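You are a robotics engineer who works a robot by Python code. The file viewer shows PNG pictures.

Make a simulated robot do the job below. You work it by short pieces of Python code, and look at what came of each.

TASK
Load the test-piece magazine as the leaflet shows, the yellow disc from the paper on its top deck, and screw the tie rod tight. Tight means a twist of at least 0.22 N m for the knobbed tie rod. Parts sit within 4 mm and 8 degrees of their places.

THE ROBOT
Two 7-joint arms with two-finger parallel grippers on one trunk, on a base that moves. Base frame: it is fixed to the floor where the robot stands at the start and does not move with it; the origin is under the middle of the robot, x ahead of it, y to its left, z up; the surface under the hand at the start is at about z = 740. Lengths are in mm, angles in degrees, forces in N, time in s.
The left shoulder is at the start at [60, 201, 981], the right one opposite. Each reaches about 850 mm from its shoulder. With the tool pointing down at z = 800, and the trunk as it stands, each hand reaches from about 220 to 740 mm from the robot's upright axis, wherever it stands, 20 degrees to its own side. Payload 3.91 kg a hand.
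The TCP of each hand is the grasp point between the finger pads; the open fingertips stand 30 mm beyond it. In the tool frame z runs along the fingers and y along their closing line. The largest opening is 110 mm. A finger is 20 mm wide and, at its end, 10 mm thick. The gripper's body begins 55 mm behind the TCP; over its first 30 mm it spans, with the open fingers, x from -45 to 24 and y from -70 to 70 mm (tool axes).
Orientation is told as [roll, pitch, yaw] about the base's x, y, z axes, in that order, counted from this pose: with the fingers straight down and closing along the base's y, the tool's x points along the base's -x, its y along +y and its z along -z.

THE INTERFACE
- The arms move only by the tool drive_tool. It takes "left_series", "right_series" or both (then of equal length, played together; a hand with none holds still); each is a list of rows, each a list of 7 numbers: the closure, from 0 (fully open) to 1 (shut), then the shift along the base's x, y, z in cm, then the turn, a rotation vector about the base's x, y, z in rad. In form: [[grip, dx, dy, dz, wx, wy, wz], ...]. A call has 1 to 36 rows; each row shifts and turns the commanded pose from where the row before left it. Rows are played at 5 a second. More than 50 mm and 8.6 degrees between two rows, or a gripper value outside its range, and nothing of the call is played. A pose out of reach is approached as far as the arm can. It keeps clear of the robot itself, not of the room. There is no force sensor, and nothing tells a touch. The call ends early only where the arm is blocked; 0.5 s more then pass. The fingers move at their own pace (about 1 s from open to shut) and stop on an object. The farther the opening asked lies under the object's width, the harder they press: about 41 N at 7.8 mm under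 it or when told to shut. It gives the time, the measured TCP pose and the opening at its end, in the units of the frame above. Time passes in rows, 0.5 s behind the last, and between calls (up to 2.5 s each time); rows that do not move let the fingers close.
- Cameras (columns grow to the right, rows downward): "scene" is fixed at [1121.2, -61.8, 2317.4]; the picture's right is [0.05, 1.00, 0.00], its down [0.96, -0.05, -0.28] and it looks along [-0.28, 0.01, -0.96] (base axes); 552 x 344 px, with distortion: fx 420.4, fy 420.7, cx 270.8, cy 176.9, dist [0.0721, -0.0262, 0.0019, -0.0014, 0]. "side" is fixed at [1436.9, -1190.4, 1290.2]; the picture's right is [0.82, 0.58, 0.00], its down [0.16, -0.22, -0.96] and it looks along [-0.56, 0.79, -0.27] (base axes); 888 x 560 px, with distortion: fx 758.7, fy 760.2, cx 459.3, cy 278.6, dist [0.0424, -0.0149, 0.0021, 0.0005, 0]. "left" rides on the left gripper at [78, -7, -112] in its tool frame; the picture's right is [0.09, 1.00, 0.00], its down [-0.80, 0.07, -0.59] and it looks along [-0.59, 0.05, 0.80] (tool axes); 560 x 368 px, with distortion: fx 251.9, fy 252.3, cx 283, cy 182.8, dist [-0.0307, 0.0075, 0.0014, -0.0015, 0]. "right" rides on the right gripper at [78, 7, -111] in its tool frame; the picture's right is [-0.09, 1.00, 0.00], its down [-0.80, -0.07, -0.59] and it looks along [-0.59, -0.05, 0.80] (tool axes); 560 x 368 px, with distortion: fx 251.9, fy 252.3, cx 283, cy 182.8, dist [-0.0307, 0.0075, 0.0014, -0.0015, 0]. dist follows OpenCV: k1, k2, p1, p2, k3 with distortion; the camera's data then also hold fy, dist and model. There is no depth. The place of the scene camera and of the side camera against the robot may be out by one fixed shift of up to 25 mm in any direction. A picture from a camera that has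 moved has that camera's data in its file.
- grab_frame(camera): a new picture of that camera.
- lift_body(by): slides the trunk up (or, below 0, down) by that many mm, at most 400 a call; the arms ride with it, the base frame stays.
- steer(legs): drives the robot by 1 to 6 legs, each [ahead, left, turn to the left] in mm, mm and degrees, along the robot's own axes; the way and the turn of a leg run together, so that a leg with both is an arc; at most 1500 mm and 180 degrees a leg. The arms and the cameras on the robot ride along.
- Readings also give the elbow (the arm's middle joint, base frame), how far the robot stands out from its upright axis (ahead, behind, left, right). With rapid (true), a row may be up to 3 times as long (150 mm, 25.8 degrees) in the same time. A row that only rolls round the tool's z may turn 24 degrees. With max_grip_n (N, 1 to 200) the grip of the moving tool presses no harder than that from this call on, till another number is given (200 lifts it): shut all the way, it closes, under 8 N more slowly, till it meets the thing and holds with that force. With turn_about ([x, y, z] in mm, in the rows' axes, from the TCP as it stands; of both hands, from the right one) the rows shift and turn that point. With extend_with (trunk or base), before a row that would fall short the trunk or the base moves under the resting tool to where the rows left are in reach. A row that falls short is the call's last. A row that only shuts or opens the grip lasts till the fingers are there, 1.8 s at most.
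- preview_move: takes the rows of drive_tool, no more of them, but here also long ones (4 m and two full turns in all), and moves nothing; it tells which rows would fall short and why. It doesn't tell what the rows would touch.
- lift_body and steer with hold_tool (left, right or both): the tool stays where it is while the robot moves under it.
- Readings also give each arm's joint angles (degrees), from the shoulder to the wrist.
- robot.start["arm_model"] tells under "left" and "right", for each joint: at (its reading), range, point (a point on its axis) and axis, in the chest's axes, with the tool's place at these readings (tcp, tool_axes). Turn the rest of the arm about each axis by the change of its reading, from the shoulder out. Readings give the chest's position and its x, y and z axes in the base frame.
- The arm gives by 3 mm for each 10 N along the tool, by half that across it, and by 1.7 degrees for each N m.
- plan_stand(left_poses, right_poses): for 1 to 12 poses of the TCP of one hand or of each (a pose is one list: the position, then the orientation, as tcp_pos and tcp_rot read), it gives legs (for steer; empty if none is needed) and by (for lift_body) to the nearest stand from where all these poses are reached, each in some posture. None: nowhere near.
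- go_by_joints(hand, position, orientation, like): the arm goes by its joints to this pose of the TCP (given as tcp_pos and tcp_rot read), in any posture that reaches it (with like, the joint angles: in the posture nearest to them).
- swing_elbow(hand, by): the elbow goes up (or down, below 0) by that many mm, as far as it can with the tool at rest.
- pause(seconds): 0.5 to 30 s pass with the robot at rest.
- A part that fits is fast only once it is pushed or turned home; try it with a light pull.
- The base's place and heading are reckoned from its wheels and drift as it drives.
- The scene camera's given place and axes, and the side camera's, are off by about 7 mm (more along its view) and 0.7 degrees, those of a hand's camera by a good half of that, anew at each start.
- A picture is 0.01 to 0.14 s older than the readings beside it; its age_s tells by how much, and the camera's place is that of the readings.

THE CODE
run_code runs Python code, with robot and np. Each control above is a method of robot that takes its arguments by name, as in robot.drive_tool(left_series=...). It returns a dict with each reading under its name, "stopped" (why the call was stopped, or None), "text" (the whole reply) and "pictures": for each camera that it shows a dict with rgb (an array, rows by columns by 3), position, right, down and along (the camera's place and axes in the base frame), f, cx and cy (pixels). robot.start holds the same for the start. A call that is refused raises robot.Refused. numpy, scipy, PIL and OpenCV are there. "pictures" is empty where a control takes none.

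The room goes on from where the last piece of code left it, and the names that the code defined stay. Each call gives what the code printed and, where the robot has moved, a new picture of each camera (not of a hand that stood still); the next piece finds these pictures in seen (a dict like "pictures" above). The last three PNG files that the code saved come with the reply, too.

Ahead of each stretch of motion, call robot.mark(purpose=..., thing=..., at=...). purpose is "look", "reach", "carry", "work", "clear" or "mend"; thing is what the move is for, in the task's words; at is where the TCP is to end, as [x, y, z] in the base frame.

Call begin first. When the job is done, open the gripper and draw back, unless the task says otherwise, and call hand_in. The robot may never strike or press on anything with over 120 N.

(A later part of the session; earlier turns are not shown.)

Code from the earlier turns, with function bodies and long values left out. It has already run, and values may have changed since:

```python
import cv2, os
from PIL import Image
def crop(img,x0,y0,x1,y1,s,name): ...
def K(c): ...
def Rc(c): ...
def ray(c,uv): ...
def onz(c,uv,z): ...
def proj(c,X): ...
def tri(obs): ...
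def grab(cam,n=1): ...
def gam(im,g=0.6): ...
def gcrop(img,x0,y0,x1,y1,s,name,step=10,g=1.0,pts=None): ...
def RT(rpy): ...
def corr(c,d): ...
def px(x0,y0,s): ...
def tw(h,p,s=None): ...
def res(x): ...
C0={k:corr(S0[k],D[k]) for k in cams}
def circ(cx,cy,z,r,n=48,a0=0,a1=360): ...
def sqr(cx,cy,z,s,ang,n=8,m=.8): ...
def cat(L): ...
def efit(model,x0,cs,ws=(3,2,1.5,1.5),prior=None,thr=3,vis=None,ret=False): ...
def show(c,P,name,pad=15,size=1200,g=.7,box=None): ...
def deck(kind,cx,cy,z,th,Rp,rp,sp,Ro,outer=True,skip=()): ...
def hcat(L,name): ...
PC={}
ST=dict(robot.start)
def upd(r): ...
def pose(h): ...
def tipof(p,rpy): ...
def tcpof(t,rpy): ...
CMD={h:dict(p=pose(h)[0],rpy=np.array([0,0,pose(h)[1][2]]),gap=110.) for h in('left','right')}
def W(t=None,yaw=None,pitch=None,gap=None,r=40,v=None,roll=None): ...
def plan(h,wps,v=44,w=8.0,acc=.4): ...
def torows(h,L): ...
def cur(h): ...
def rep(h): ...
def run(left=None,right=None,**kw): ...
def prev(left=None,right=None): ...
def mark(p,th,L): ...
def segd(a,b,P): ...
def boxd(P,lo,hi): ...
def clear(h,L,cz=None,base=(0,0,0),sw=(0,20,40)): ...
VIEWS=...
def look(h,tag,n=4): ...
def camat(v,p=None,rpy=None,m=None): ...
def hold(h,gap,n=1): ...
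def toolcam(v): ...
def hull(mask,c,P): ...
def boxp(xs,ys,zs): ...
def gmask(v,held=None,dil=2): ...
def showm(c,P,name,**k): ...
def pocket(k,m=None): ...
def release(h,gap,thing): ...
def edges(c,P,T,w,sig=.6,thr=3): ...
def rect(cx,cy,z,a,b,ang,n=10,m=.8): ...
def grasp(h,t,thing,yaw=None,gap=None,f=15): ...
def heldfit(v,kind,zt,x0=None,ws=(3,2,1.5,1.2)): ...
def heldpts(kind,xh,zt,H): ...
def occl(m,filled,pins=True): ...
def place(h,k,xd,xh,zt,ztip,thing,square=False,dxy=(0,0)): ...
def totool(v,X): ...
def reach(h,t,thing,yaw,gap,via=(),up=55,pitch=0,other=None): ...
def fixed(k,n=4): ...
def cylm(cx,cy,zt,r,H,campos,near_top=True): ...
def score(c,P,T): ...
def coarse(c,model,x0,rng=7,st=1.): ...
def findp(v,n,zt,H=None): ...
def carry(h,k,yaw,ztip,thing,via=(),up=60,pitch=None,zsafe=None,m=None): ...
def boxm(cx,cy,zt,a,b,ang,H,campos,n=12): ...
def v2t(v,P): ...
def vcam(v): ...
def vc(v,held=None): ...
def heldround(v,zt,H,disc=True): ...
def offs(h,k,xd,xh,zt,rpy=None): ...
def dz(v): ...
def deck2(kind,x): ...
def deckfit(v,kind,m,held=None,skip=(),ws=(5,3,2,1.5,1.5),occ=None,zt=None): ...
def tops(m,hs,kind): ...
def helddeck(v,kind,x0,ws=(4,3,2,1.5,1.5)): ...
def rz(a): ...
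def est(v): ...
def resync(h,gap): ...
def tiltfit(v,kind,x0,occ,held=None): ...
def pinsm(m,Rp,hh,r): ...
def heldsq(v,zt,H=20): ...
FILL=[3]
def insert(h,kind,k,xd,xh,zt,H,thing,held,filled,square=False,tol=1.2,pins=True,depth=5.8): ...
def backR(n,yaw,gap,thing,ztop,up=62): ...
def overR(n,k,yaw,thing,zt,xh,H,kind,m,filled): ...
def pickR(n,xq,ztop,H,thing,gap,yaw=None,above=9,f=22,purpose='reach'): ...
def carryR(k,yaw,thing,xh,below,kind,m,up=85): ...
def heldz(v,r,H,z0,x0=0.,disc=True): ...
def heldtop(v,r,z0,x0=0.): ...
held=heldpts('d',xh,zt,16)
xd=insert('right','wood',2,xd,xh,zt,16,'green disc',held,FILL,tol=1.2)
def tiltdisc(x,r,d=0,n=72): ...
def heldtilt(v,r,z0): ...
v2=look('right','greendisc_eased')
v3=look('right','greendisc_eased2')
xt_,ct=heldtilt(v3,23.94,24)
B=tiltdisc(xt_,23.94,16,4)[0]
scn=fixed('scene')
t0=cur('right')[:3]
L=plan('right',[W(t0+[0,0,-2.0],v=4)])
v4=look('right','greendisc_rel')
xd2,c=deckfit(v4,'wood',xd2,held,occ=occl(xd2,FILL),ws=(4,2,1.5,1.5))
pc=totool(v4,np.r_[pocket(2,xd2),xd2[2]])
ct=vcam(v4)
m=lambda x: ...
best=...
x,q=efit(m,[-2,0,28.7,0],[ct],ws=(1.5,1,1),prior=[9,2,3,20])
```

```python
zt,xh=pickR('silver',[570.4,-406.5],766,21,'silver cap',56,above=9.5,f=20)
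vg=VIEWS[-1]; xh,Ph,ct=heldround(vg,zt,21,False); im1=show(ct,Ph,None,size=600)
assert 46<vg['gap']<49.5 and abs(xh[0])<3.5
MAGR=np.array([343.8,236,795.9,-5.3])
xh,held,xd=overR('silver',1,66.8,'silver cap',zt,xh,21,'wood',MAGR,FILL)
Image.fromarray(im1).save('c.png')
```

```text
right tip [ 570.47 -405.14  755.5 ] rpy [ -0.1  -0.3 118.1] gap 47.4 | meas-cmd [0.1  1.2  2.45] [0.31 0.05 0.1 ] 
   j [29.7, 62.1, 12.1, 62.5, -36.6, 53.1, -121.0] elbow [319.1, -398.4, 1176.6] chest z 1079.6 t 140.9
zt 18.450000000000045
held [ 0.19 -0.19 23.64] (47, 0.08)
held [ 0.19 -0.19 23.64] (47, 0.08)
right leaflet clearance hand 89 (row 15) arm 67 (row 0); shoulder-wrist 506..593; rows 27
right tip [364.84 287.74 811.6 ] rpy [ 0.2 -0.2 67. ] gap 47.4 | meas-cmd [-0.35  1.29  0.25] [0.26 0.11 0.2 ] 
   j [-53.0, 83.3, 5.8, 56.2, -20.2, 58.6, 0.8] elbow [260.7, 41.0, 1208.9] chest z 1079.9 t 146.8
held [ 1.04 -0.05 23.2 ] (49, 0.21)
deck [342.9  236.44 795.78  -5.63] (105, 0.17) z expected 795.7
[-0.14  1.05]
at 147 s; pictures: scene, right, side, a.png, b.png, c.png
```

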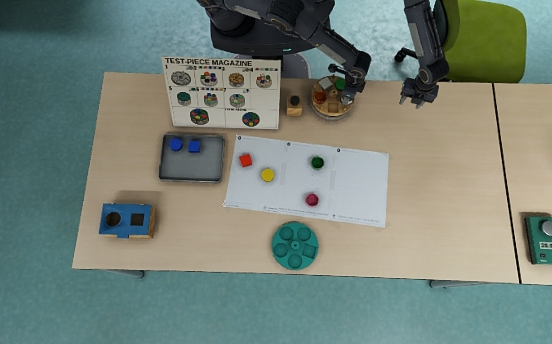

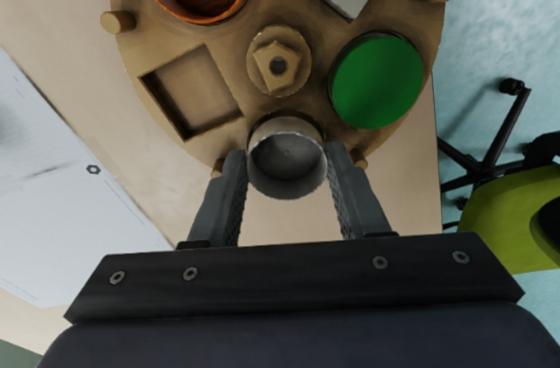

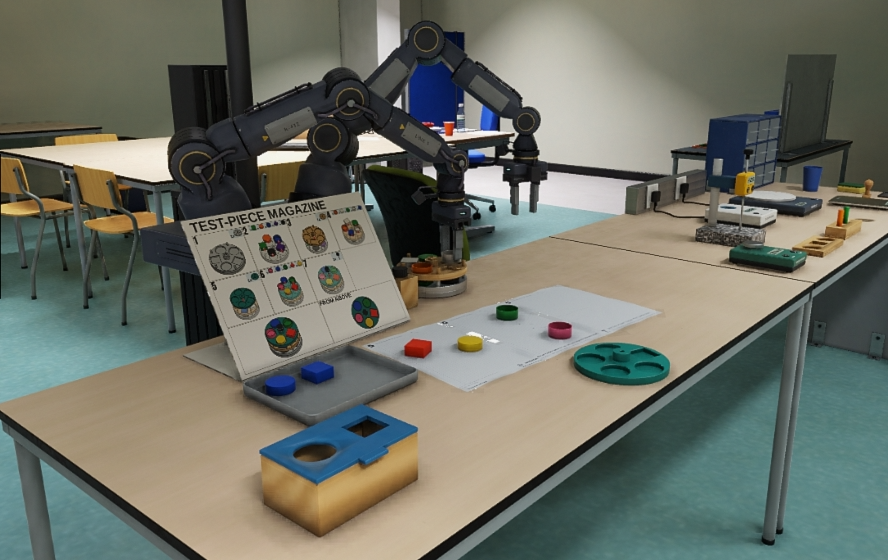

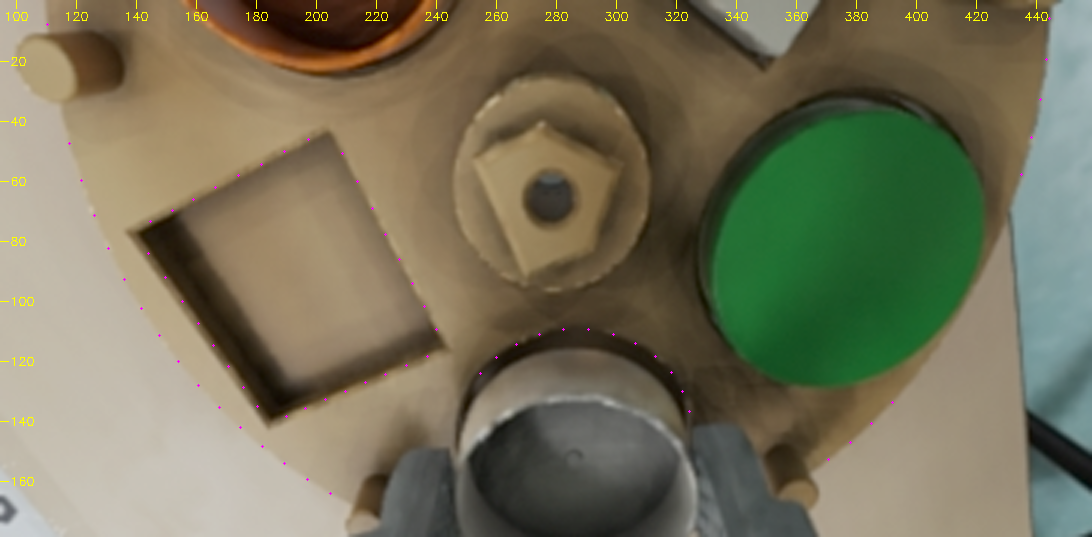

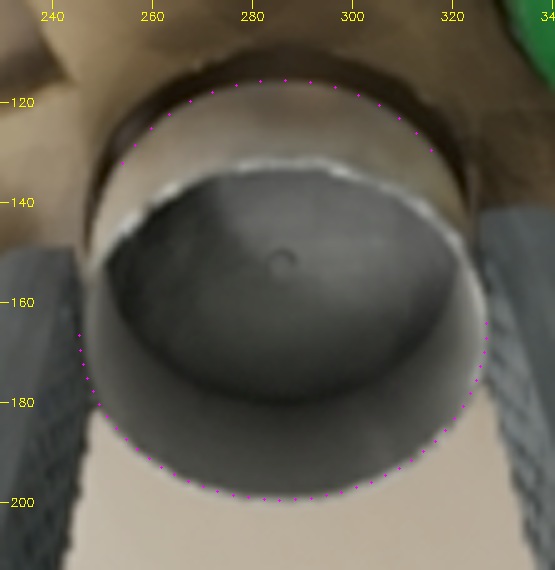

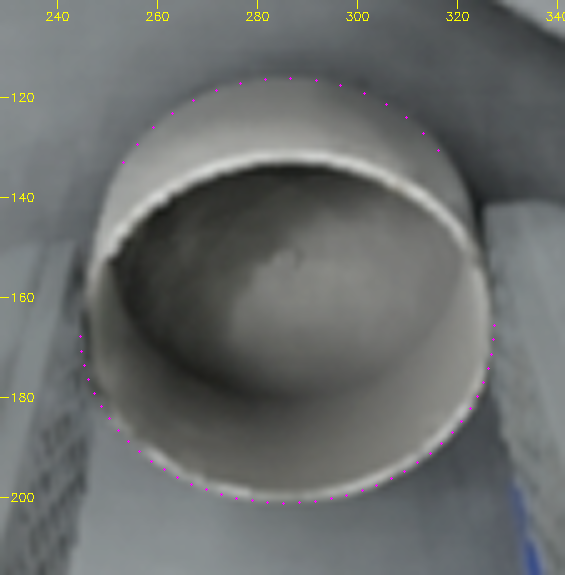

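```python
def insert(h,kind,k,xd,xh,zt,H,thing,held,filled,square=False,tol=1.0,pins=True,depth=5.6):
    below=zt+H-30; depth=min(depth,below-1.3)
    for it in range(4):
        rpy=CMD[h]['rpy'].copy()
        if square: a=xd[3]+72*k+xh[4]; rpy[2]=a+90*np.round((rpy[2]-a)/90)
        e=offs(h,k,xd,xh,zt,rpy)-cur(h)[:2]; gb=cur(h)[2]-below-xd[2]; print('error',e,'yaw',rpy[2]-CMD[h]['rpy'][2],'gap below',gb)
        if (np.linalg.norm(e)<tol and gb<4) or it==3: break
        p=cur(h)[:2]+e*(.9 if it==0 else .75); z=min(cur(h)[2],xd[2]+below+(1.6 if it==0 else .8))
        L=plan(h,[W((p[0],p[1],z),yaw=rpy[2],v=6)]); mark('carry',thing,L); run(**{h:L})
        v=look(h,'align'); xd,c=deckfit(v,kind,xd,held,occ=occl(xd,filled,pins),ws=(4,2,1.5,1.5))
    if np.linalg.norm(e)>1.4: print('NOT ALIGNED'); return xd
    p=cur(h)[:2]+e*.8; z=xd[2]-depth+below+.2
    L=plan(h,[W((p[0],p[1],z),yaw=rpy[2],v=5)]); mark('carry',thing,L); run(**{h:L})
    v=look(h,'in'); xd2,c=deckfit(v,kind,xd,held,occ=occl(xd,filled,pins),ws=(4,2,1.5,1.5))
    print('final error',offs(h,k,xd2,xh,zt)-cur(h)[:2],'bottom below rim',xd2[2]-(cur(h)[2]-below))
    hcat([gcrop(vv_['c']['rgb'],215,80,355,210,6,None,g=.6,step=20) for vv_ in(VIEWS[-2],v)],'a.png')
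    return xd2
xh=np.array([.6,-.1,23.5])
xd=insert('right','wood',1,xd,xh,zt,21,'silver cap',held,FILL,tol=1.1)
```

```text
error [-0.36  0.66] yaw 0.0 gap below 6.123425948286126
right tip [364.04 286.64 807.3 ] rpy [ 0.2 -0.2 67.1] gap 47.4 | meas-cmd [-0.83 -0.4   0.47] [0.26 0.11 0.3 ] 
   j [-52.5, 83.7, 6.6, 56.6, -21.5, 58.1, 1.4] elbow [263.5, 36.0, 1209.4] chest z 1081.8 t 148.1
deck [343.21 238.3  795.57  -5.67] (93, 0.22) z expected 795.3
error [0.3 1.9] yaw 0.0 gap below 1.8109875191152014
right tip [364.24 288.64 806.4 ] rpy [ 0.2 -0.2 67.1] gap 47.4 | meas-cmd [-0.85  0.17  0.58] [0.26 0.11 0.3 ] 
   j [-52.6, 84.1, 6.7, 55.9, -21.4, 58.4, 1.4] elbow [263.1, 38.4, 1207.6] chest z 1081.8 t 148.6
deck [343.41 237.81 795.52  -5.77] (92, 0.21) z expected 795.2
error [ 0.37 -0.05] yaw 0.0 gap below 0.8505016108756536
right tip [363.74 288.54 802.5 ] rpy [ 0.2 -0.2 67. ] gap 47.4 | meas-cmd [-1.65  0.11  2.93] [0.26 0.11 0.2 ] 
   j [-52.6, 84.6, 6.6, 55.9, -21.5, 57.8, 1.5] elbow [264.1, 35.2, 1205.4] chest z 1081.8 t 149.3
deck [344.21 237.58 794.42  -5.65] (91, 0.21) z expected 792.9
final error [ 0.77 -0.2 ] bottom below rim 4.302351626832888
at 149 s; pictures: scene, right, side, a.png
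```

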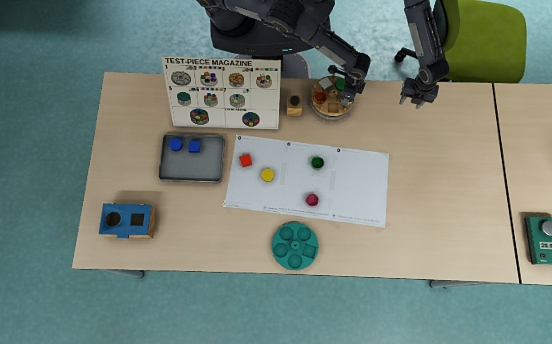

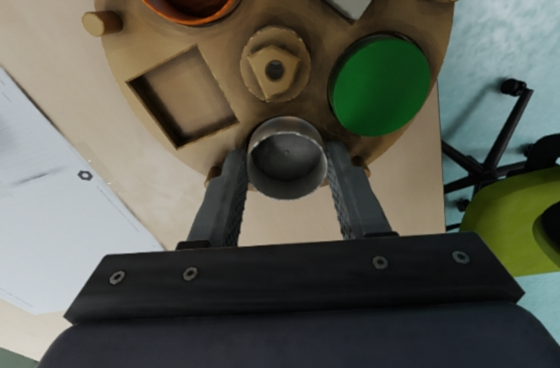

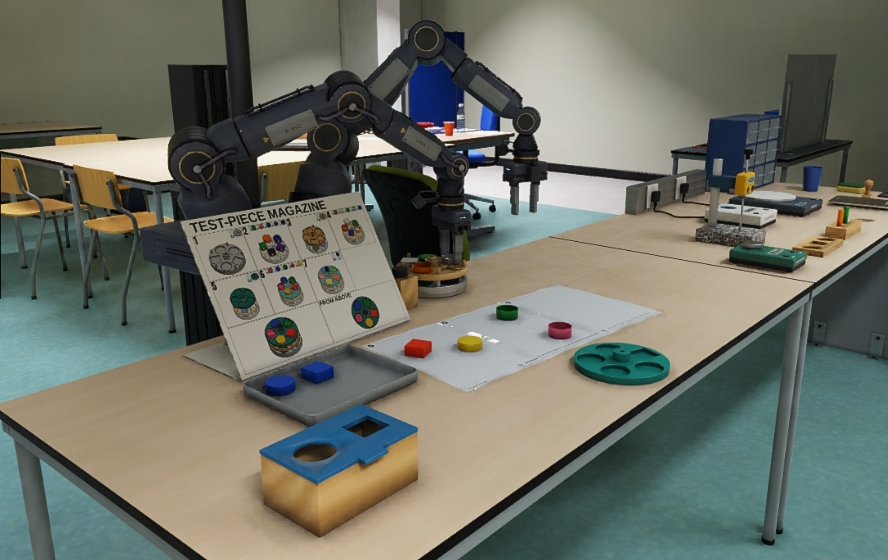

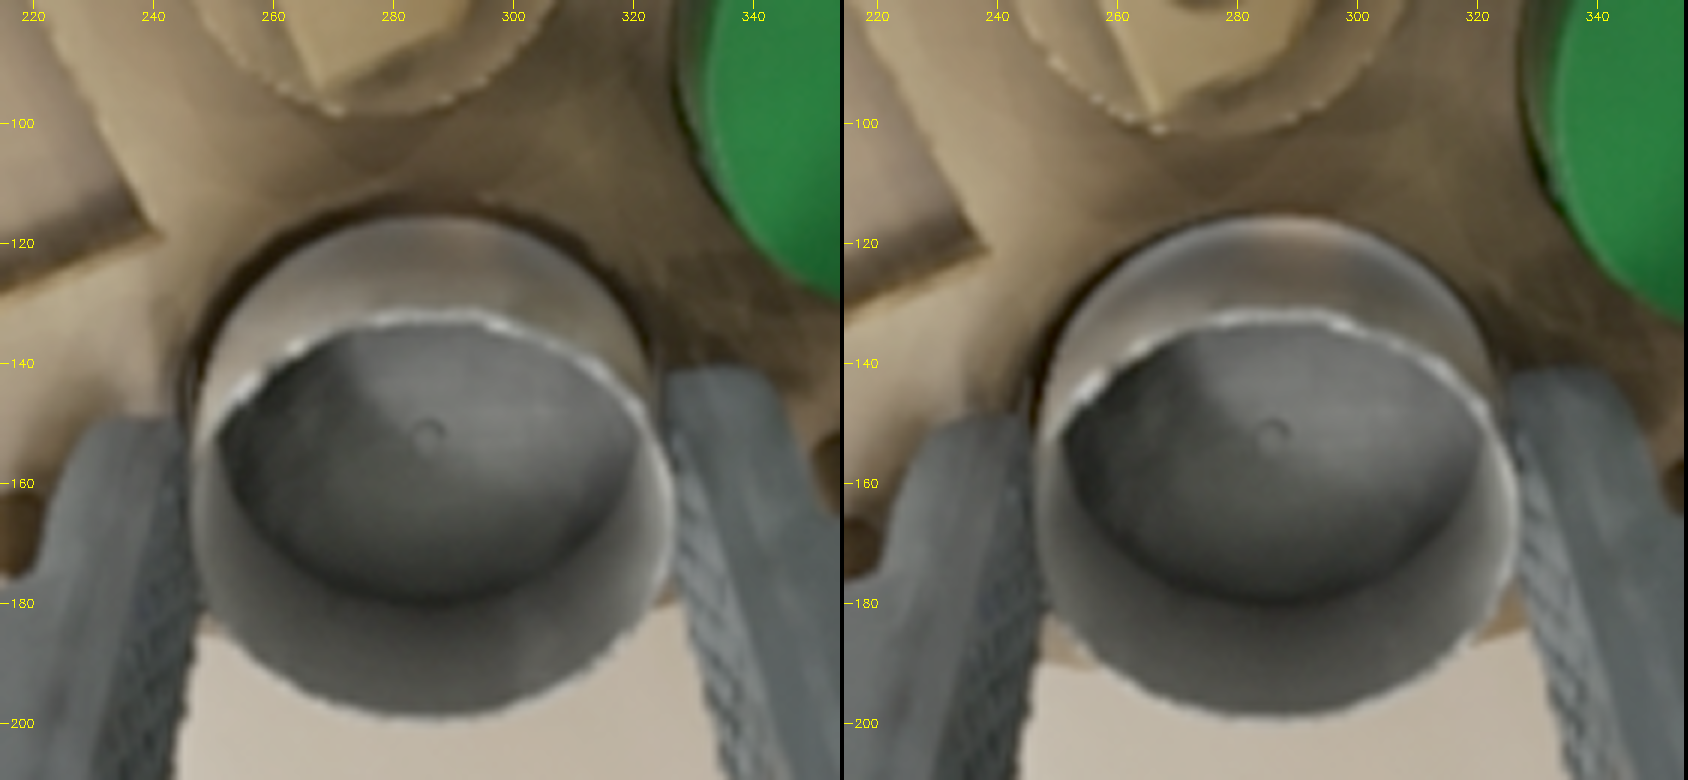

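```python
release('right',55,'silver cap'); FILL.append(1)
PC['bluesq'][:2]=[518,-323]
xq=backR('bluesq',-4,52,'blue square',764.5)
```

```text
right tip [363.59 288.52 802.6 ] rpy [ 0.1 -0.2 66.5] gap 55.0 | meas-cmd [-1.85  0.11  3.03] [ 0.22  0.01 -0.3 ] 
   j [-52.6, 84.7, 6.5, 55.8, -21.3, 57.9, 1.9] elbow [264.4, 37.8, 1201.1] chest z 1081.8 t 150.1
right leaflet clearance hand 71 (row 20) arm 82 (row 0); shoulder-wrist 475..594; rows 21
right tip [ 516.84 -324.36  792.1 ] rpy [-0.3 -0.1 -3.8] gap 53.3 | meas-cmd [-1.2 -1.2  1.6] [-0.31 -0.08  0.2 ] 
   j [6.8, 50.6, -14.3, 86.7, -13.5, 38.5, -1.5] elbow [319.3, -304.5, 1271.6] chest z 1080.8 t 155.1
bluesq [ 516.09 -321.27   39.47   38.91   -4.66] (45, 0.07)
at 155 s; pictures: scene, right, side, a.png
```

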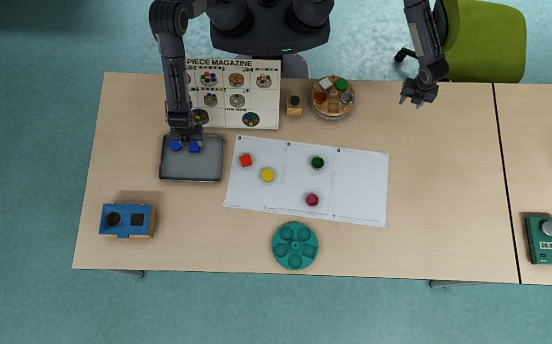

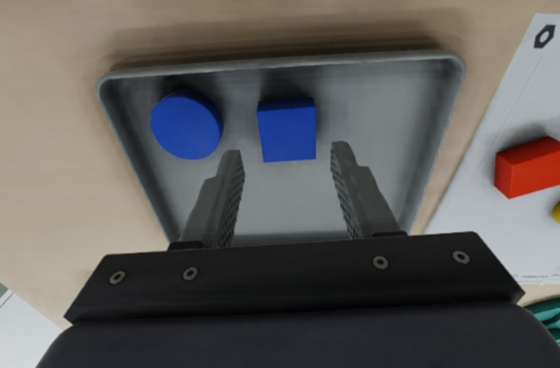

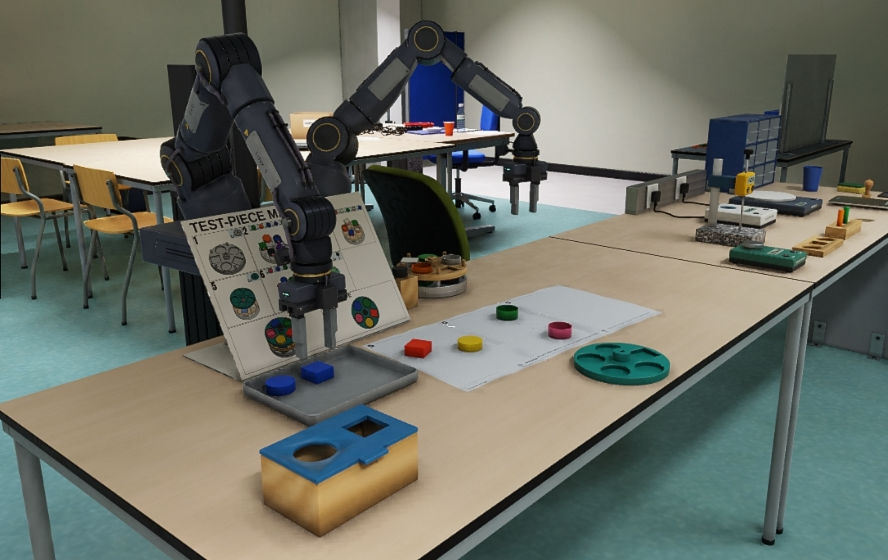

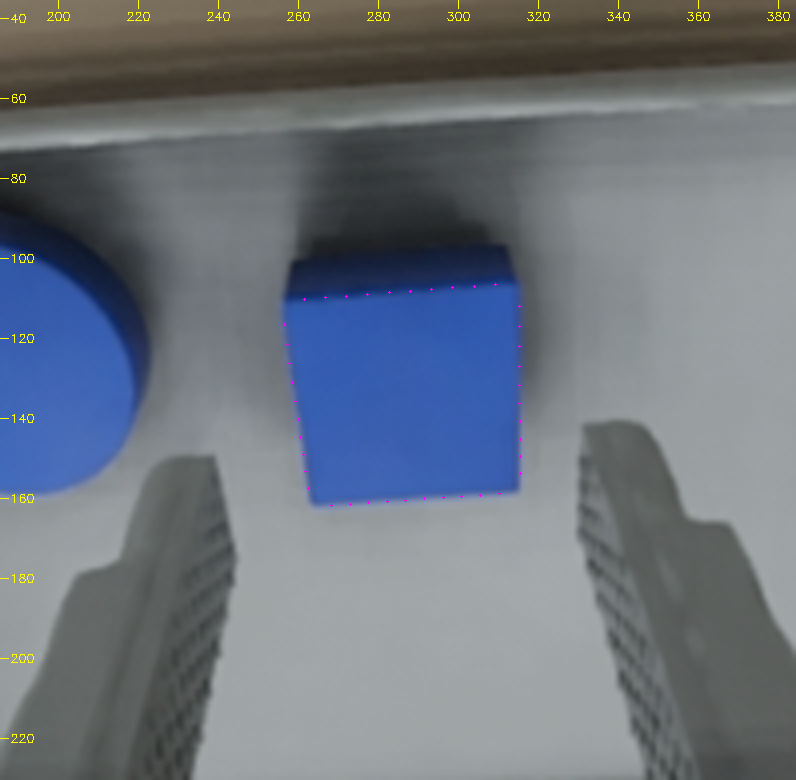

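```python
zt,xh=pickR('bluesq',[516.1,-321.6],764.5,20,'blue square',51,yaw=-4.7,above=9.3,f=20)
vg=VIEWS[-1]; xh,Ph,ct=heldsq(vg,zt,20); im1=show(ct,Ph,None,size=600)
assert 38<vg['gap']<42 and abs(xh[0])<3.5
MAGR=np.array([343.8,236.5,795.9,-5.6])
xh,held,xd=overR('bluesq',0,-5.6,'blue square',zt,xh,20,'wood',MAGR,FILL)
Image.fromarray(im1).save('c.png')
```

```text
right tip [ 515.04 -322.67  755.5 ] rpy [-0.3 -0.3 -4.7] gap 38.9 | meas-cmd [-1.2 -0.9  3.4] [-0.32 -0.27 -0.  ] 
   j [8.0, 55.3, -14.7, 86.3, -13.3, 33.9, -0.4] elbow [334.0, -304.0, 1247.6] chest z 1080.9 t 157.7
zt 20.450000000000045
held [-1.38  0.46 39.36 39.96 -0.06] (42, 0.1)
held [-1.38  0.46 39.36 39.96 -0.06] (42, 0.1)
right leaflet clearance hand 53 (row 0) arm 87 (row 22); shoulder-wrist 472..558; rows 23
right tip [393.49 233.09 814.2 ] rpy [-0.2 -0.2 -5.3] gap 38.9 | meas-cmd [-3.22  2.34  1.85] [-0.22 -0.18  0.3 ] 
   j [-54.6, 78.0, -8.3, 65.7, -5.6, 52.5, 61.1] elbow [251.8, 26.5, 1238.6] chest z 1081.3 t 162.8
held [-1.26  0.55 39.42 39.97 -0.11] (39, 0.12)
deck [345.15 235.71 795.44  -6.21] (59, 0.27) z expected 794.6
[ 1.41 -1.48]
at 163 s; pictures: scene, right, side, a.png, b.png, c.png
```

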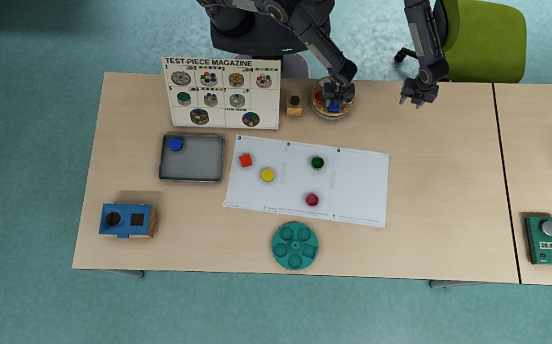

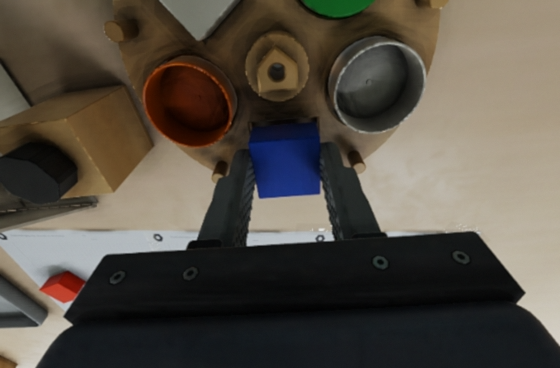

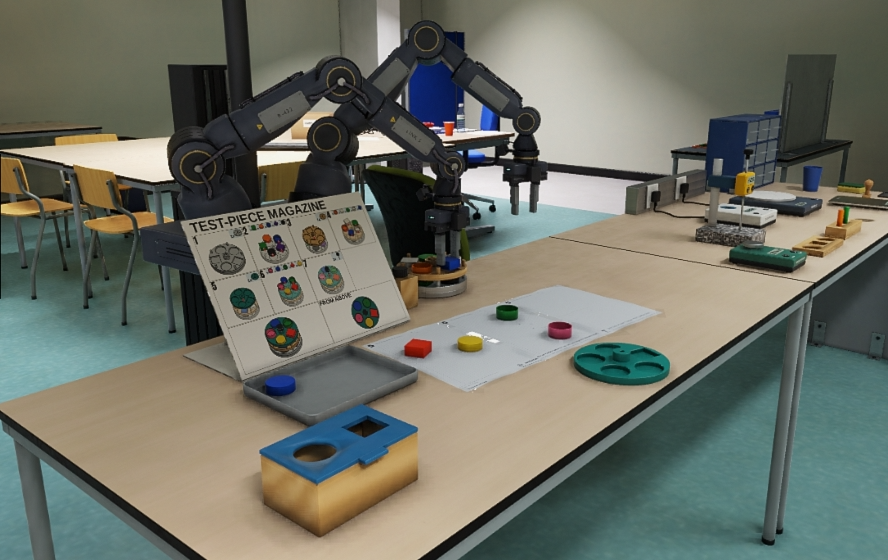

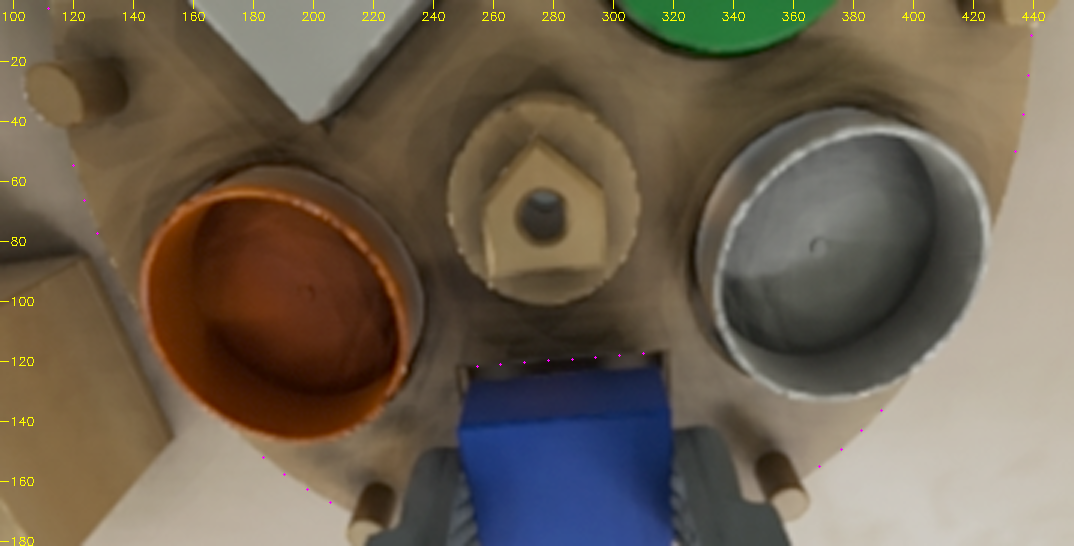

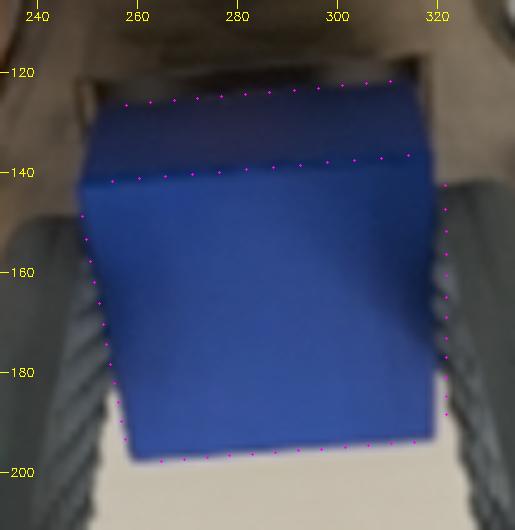

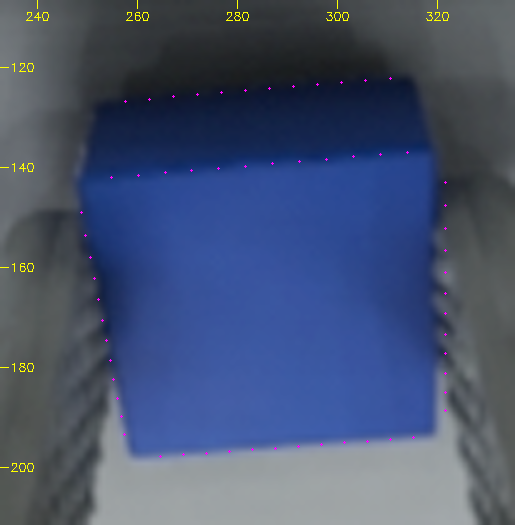

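```python
v=VIEWS[-1]; xh[1]=0; X=totool(v,onz(camat(v),[(248,122),(318.6,116.6)],xd[2])); pc=totool(v,np.r_[pocket(0,xd),xd[2]]); print(X,pc)
xh[1]=-.5*(X[:,1].mean()-pc[1]); print(xh)
xd=insert('right','wood',0,xd,xh,zt,20,'blue square',held,FILL,square=True,tol=1.1)
```

```text
[[ 19.2  -22.03  46.91]
 [ 18.71  22.05  46.91]] [-2.8  -0.78 46.91]
[-1.26 -0.4  39.42 39.97 -0.11]
error [ 1.5  -0.52] yaw -0.7192128219501486 gap below 6.460483695921425
right tip [396.88 232.74 809.  ] rpy [-0.3  0.  -6.4] gap 38.9 | meas-cmd [-1.07  2.51  1.51] [-0.3   0.03 -0.08] 
   j [-54.4, 78.8, -8.5, 64.8, -5.3, 52.6, 61.7] elbow [252.7, 30.0, 1236.4] chest z 1081.3 t 164.1
deck [344.34 235.01 794.44  -4.86] (57, 0.37) z expected 793.9
error [-0.55  0.5 ] yaw 1.3467710813018208 gap below 2.6012820203173987
right tip [396.8  233.65 801.5 ] rpy [ 0.1  0.  -4.9] gap 38.9 | meas-cmd [-0.73  2.81  2.01] [ 0.1  -0.01  0.07] 
   j [-54.0, 79.4, -8.1, 65.2, -5.6, 51.3, 60.4] elbow [255.1, 29.9, 1232.0] chest z 1081.3 t 164.8
deck [345.08 235.43 794.65  -4.86] (47, 0.29) z expected 794.0
final error [0.62 0.52] bottom below rim 5.612984676226574
at 165 s; pictures: scene, right, side, a.png
```

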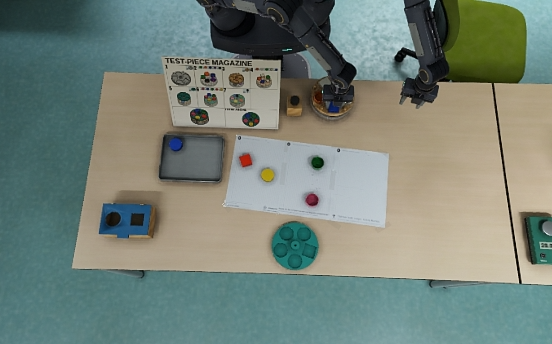

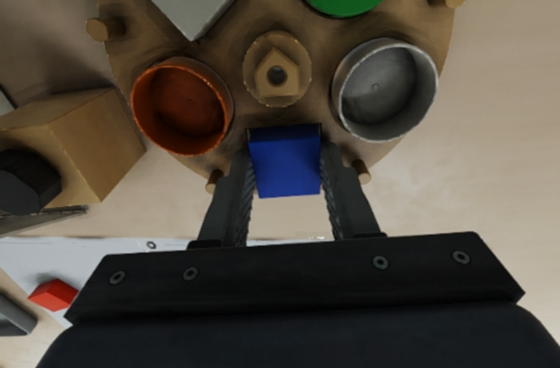

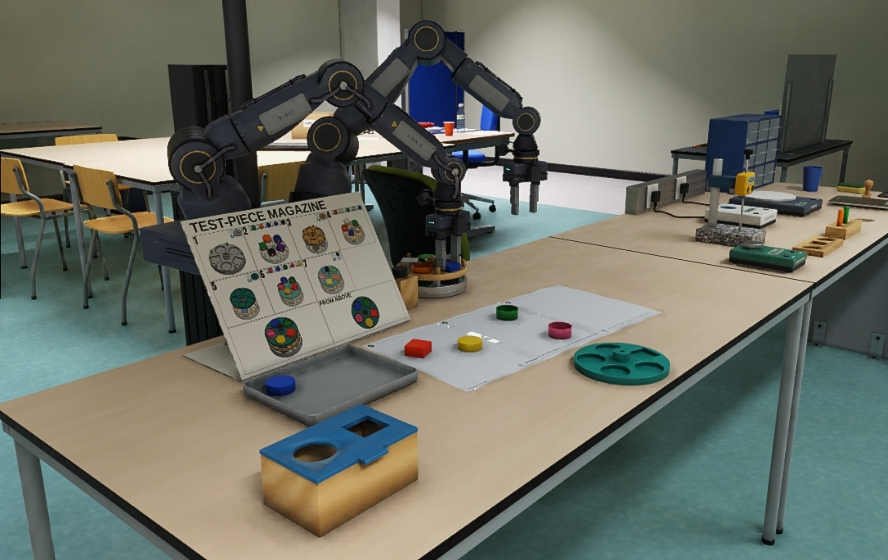

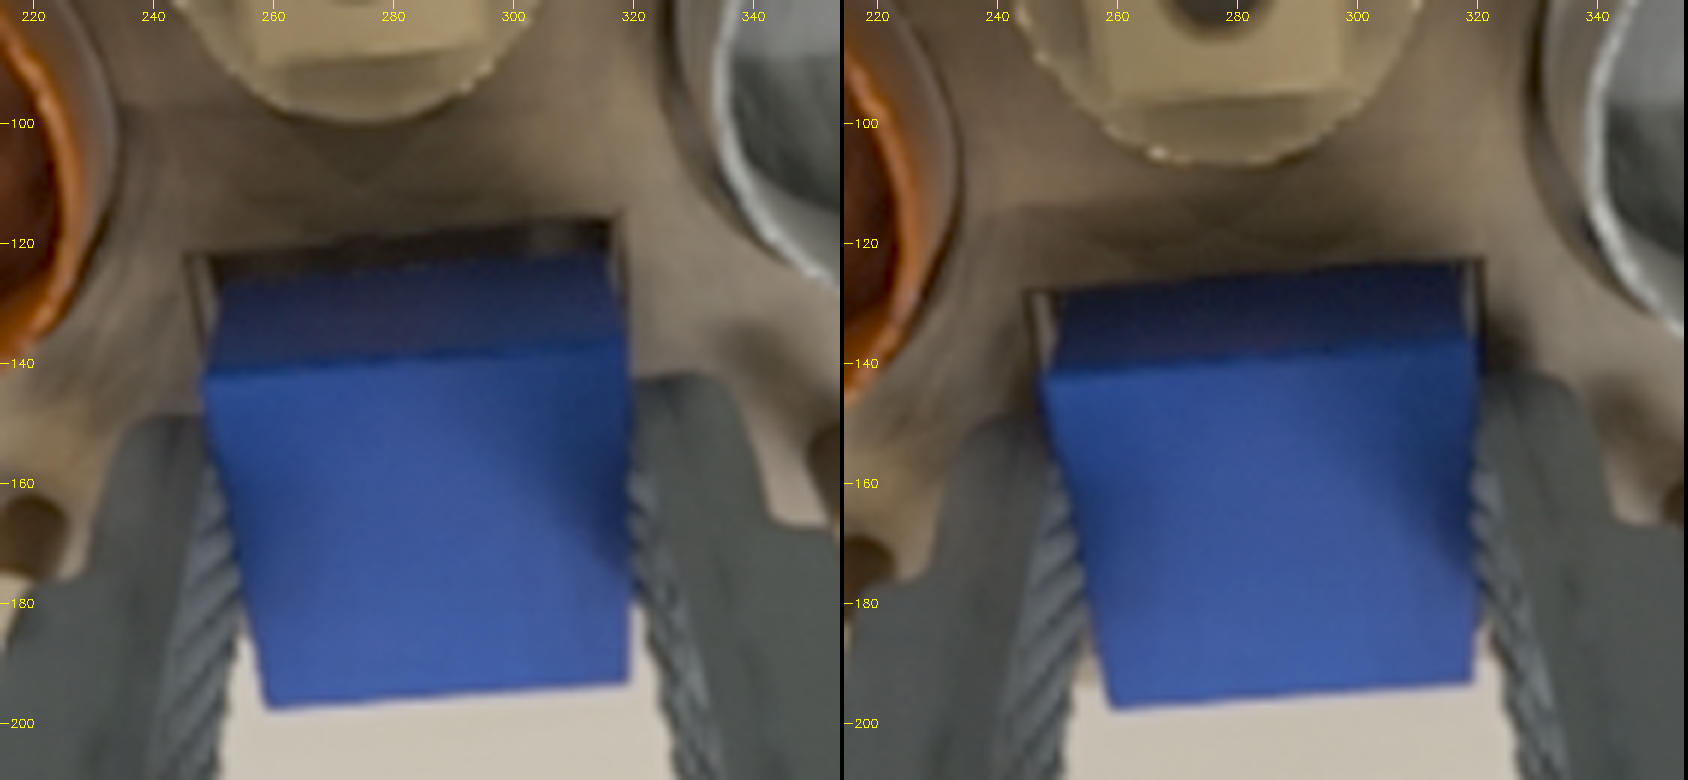

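```python
def byt(t): return [x_ for x_ in VIEWS if x_['tag']==t][-1]
vo,vg2,vk3,vk2=byt('orange_hover'),[x_ for x_ in VIEWS if x_['tag']=='greendisc_over'][0],byt('k3_hover'),byt('k2_hover')
hcat([gcrop(vo['c']['rgb'],340,20,560,330,3,None,g=.5,step=20),gcrop(vg2['c']['rgb'],370,0,560,310,3,None,g=.5,step=20),gcrop(vk3['c']['rgb'],220,160,340,260,5,None,g=.5,step=20)],'a.png')
sdn=fixed('side'); scn=fixed('scene')
gcrop(sdn['rgb'],130,190,260,370,6,'b.png',g=.5); gcrop(scn['rgb'],190,0,370,125,8,'c.png',g=.5)
print(ST['text'])
```

```text
time: 164.8
left_tcp_pos: [451.1, 492.3, 928.5]
left_tcp_rot: [-0.4, 0.2, -20.3]
left_finger_gap: 49.8
left_joint angles: [27.2, 33.0, -8.6, 83.0, -14.8, 54.0, -46.5]
left_elbow: [222.6, 376.9, 1322.2]
right_tcp_pos: [396.8, 233.6, 831.5]
right_tcp_rot: [0.1, 0.0, -4.9]
right_finger_gap: 38.9
right_joint angles: [-54.0, 79.4, -8.1, 65.2, -5.6, 51.3, 60.4]
right_elbow: [255.1, 29.9, 1232.0]
right joints allow a turn about the tool's z of: [140.0, -260.0]
trunk travel left (down, up): [-526.0, 64.0]
robot x, y, heading: [0.9, 0.9, -0.0]
stands out: [506.0, 287.0, 552.0, 296.0]
chest position: [0.5, 2.2, 1081.3]
chest axes: [[1.0, 0.0, -0.002], [0.0, 1.0, -0.002], [0.002, 0.002, 1.0]]
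at 165 s; pictures: a.png, b.png, c.png
```

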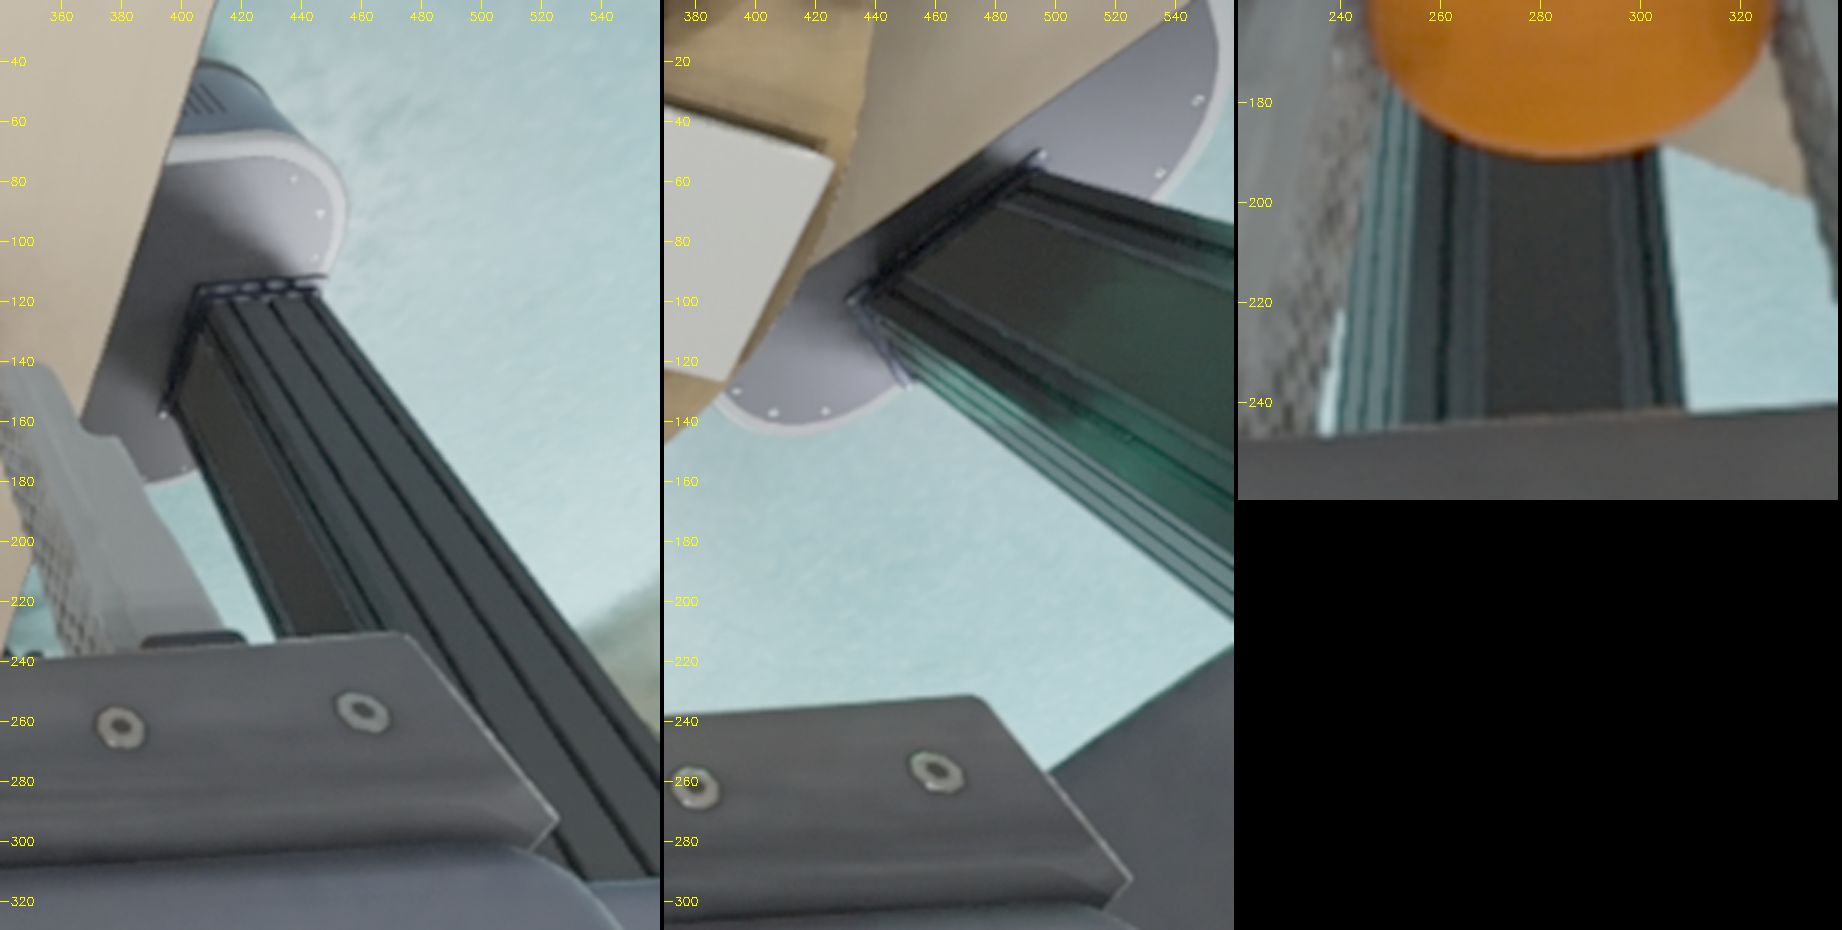

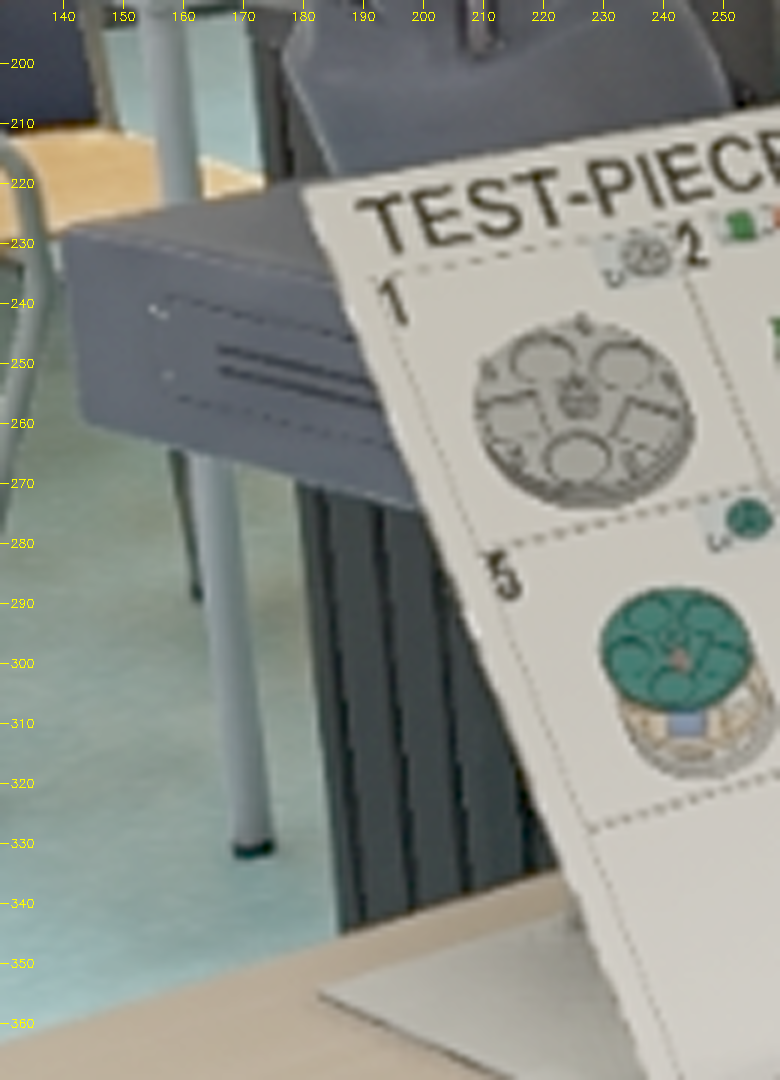

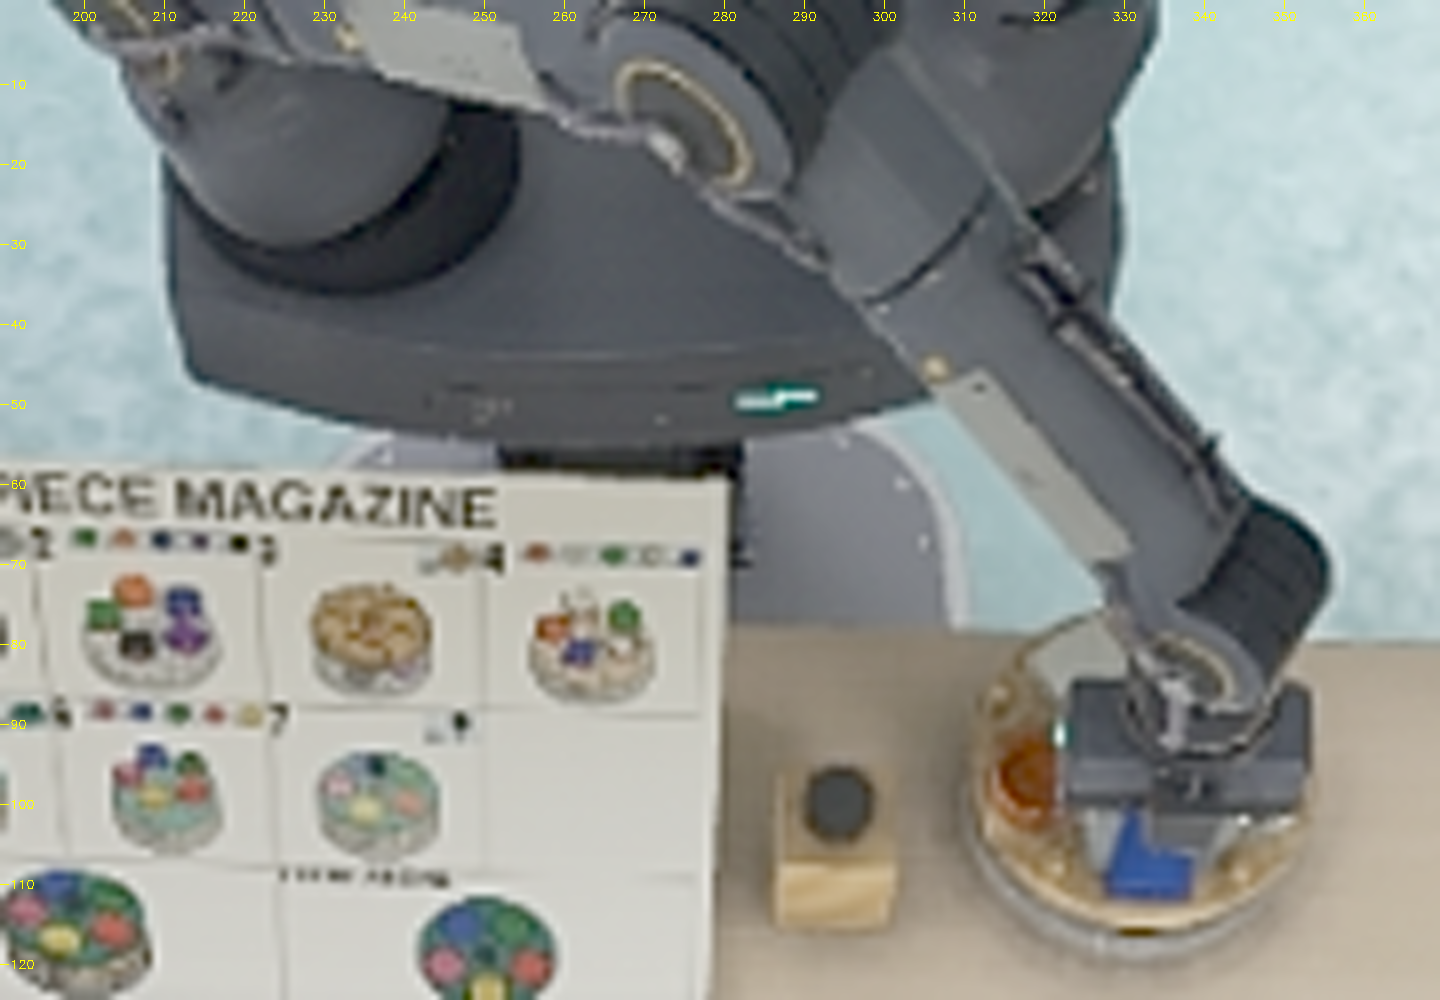

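```python
co,cg=camat(vo),camat(vg2)
print('col FR',tri([(co,(408,121)),(cg,(491,56))])); print('col FL',tri([(co,(397,154)),(cg,(437,101))]))
for z in(300,330): print(z,onz(co,[(445,118),(455,88)],z),onz(cg,[(452,125),(410,144)],z))
# chest: same corner seen at trunk 0 and trunk +100 in the fixed cameras
for z in(800,820,840,860,880,900): print(z,'scene bottom R corner',onz(scn,(213,47),z),'front mid',onz(scn,(265,55.5),z),'| at start L corner',onz(C0['scene'],(324,56),z-100),'| side rear bottom',onz(sdn,(143,259.5),z),'top',onz(sdn,(140,227.5),z+70))
print('top edge',[onz(scn,(270,44),z) for z in(900,920)], 'widest',[ (onz(scn,(210,28),z),onz(scn,(330,29),z)) for z in(900,920)])
print('chest bottom in right cam',[onz(cg,[(497,257),(560,215)],z) for z in(830,845,860)])
vw_=byt('wood_over'); print('leaflet base corner',onz(camat(vw_),(60,156),743),'gusset foot',onz(camat(vw_),(22,198),743),'table edge',onz(camat(vw_),[(0,133),(170,0)],740))
```

```text
col FR (array([-103.86,  -73.89,  261.62]), [array([-2.2, -0.7]), array([1.6, 2.2])])
col FL (array([-115.36,   76.48,  251.48]), [array([-0.7, -0.3]), array([0.5, 0.8])])
300 [[-196.3  -100.79  300.  ]
 [-185.74 -195.14  300.  ]] [[-173.11   87.81  300.  ]
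 [-141.58  200.85  300.  ]]
330 [[-173.89 -123.98  330.  ]
 [-163.87 -213.58  330.  ]] [[-148.34   93.79  330.  ]
 [-118.29  201.57  330.  ]]
800 scene bottom R corner [ 108.42 -231.61  800.  ] front mid [158.08 -23.2  800.  ] | at start L corner [112.44 232.55 700.  ] | side rear bottom [-261.61 -142.41  800.  ] top [-303.71 -114.28  870.  ]
820 scene bottom R corner [ 121.6  -229.28  820.  ] front mid [170.6  -23.64 820.  ] | at start L corner [124.75 228.96 720.  ] | side rear bottom [-191.15 -185.73  820.  ] top [-219.12 -166.41  890.  ]
840 scene bottom R corner [ 134.78 -226.95  840.  ] front mid [183.12 -24.08 840.  ] | at start L corner [137.06 225.36 740.  ] | side rear bottom [-120.7  -229.05  840.  ] top [-134.53 -218.53  910.  ]
860 scene bottom R corner [ 147.96 -224.62  860.  ] front mid [195.64 -24.52 860.  ] | at start L corner [149.37 221.76 760.  ] | side rear bottom [ -50.24 -272.38  860.  ] top [ -49.94 -270.66  930.  ]
880 scene bottom R corner [ 161.14 -222.29  880.  ] front mid [208.16 -24.96 880.  ] | at start L corner [161.68 218.16 780.  ] | side rear bottom [  20.21 -315.7   880.  ] top [  34.65 -322.79  950.  ]
900 scene bottom R corner [ 174.32 -219.96  900.  ] front mid [220.68 -25.4  900.  ] | at start L corner [173.99 214.56 800.  ] | side rear bottom [  90.67 -359.03  900.  ] top [ 119.24 -374.91  970.  ]
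top edge [array([172.72,  -3.75, 900.  ]), array([185.93,  -4.5 , 920.  ])] widest [(array([  91.59, -229.36,  900.  ]), array([121.12, 229.78, 900.  ])), (array([ 105.95, -226.89,  920.  ]), array([135.06, 225.71, 920.  ]))]
chest bottom in right cam [array([[135.99, 214.89, 830.  ],
       [151.37, 169.84, 830.  ]]), array([[165.08, 215.07, 845.  ],
       [178.46, 175.89, 845.  ]]), array([[194.17, 215.26, 860.  ],
       [205.55, 181.93, 860.  ]])]
leaflet base corner [263.32  36.73 743.  ] gusset foot [268.51 -50.62 743.  ] table edge [[219.08  10.64 740.  ]
 [238.13 215.64 740.  ]]
at 165 s; pictures: none, as the robot has not moved
```

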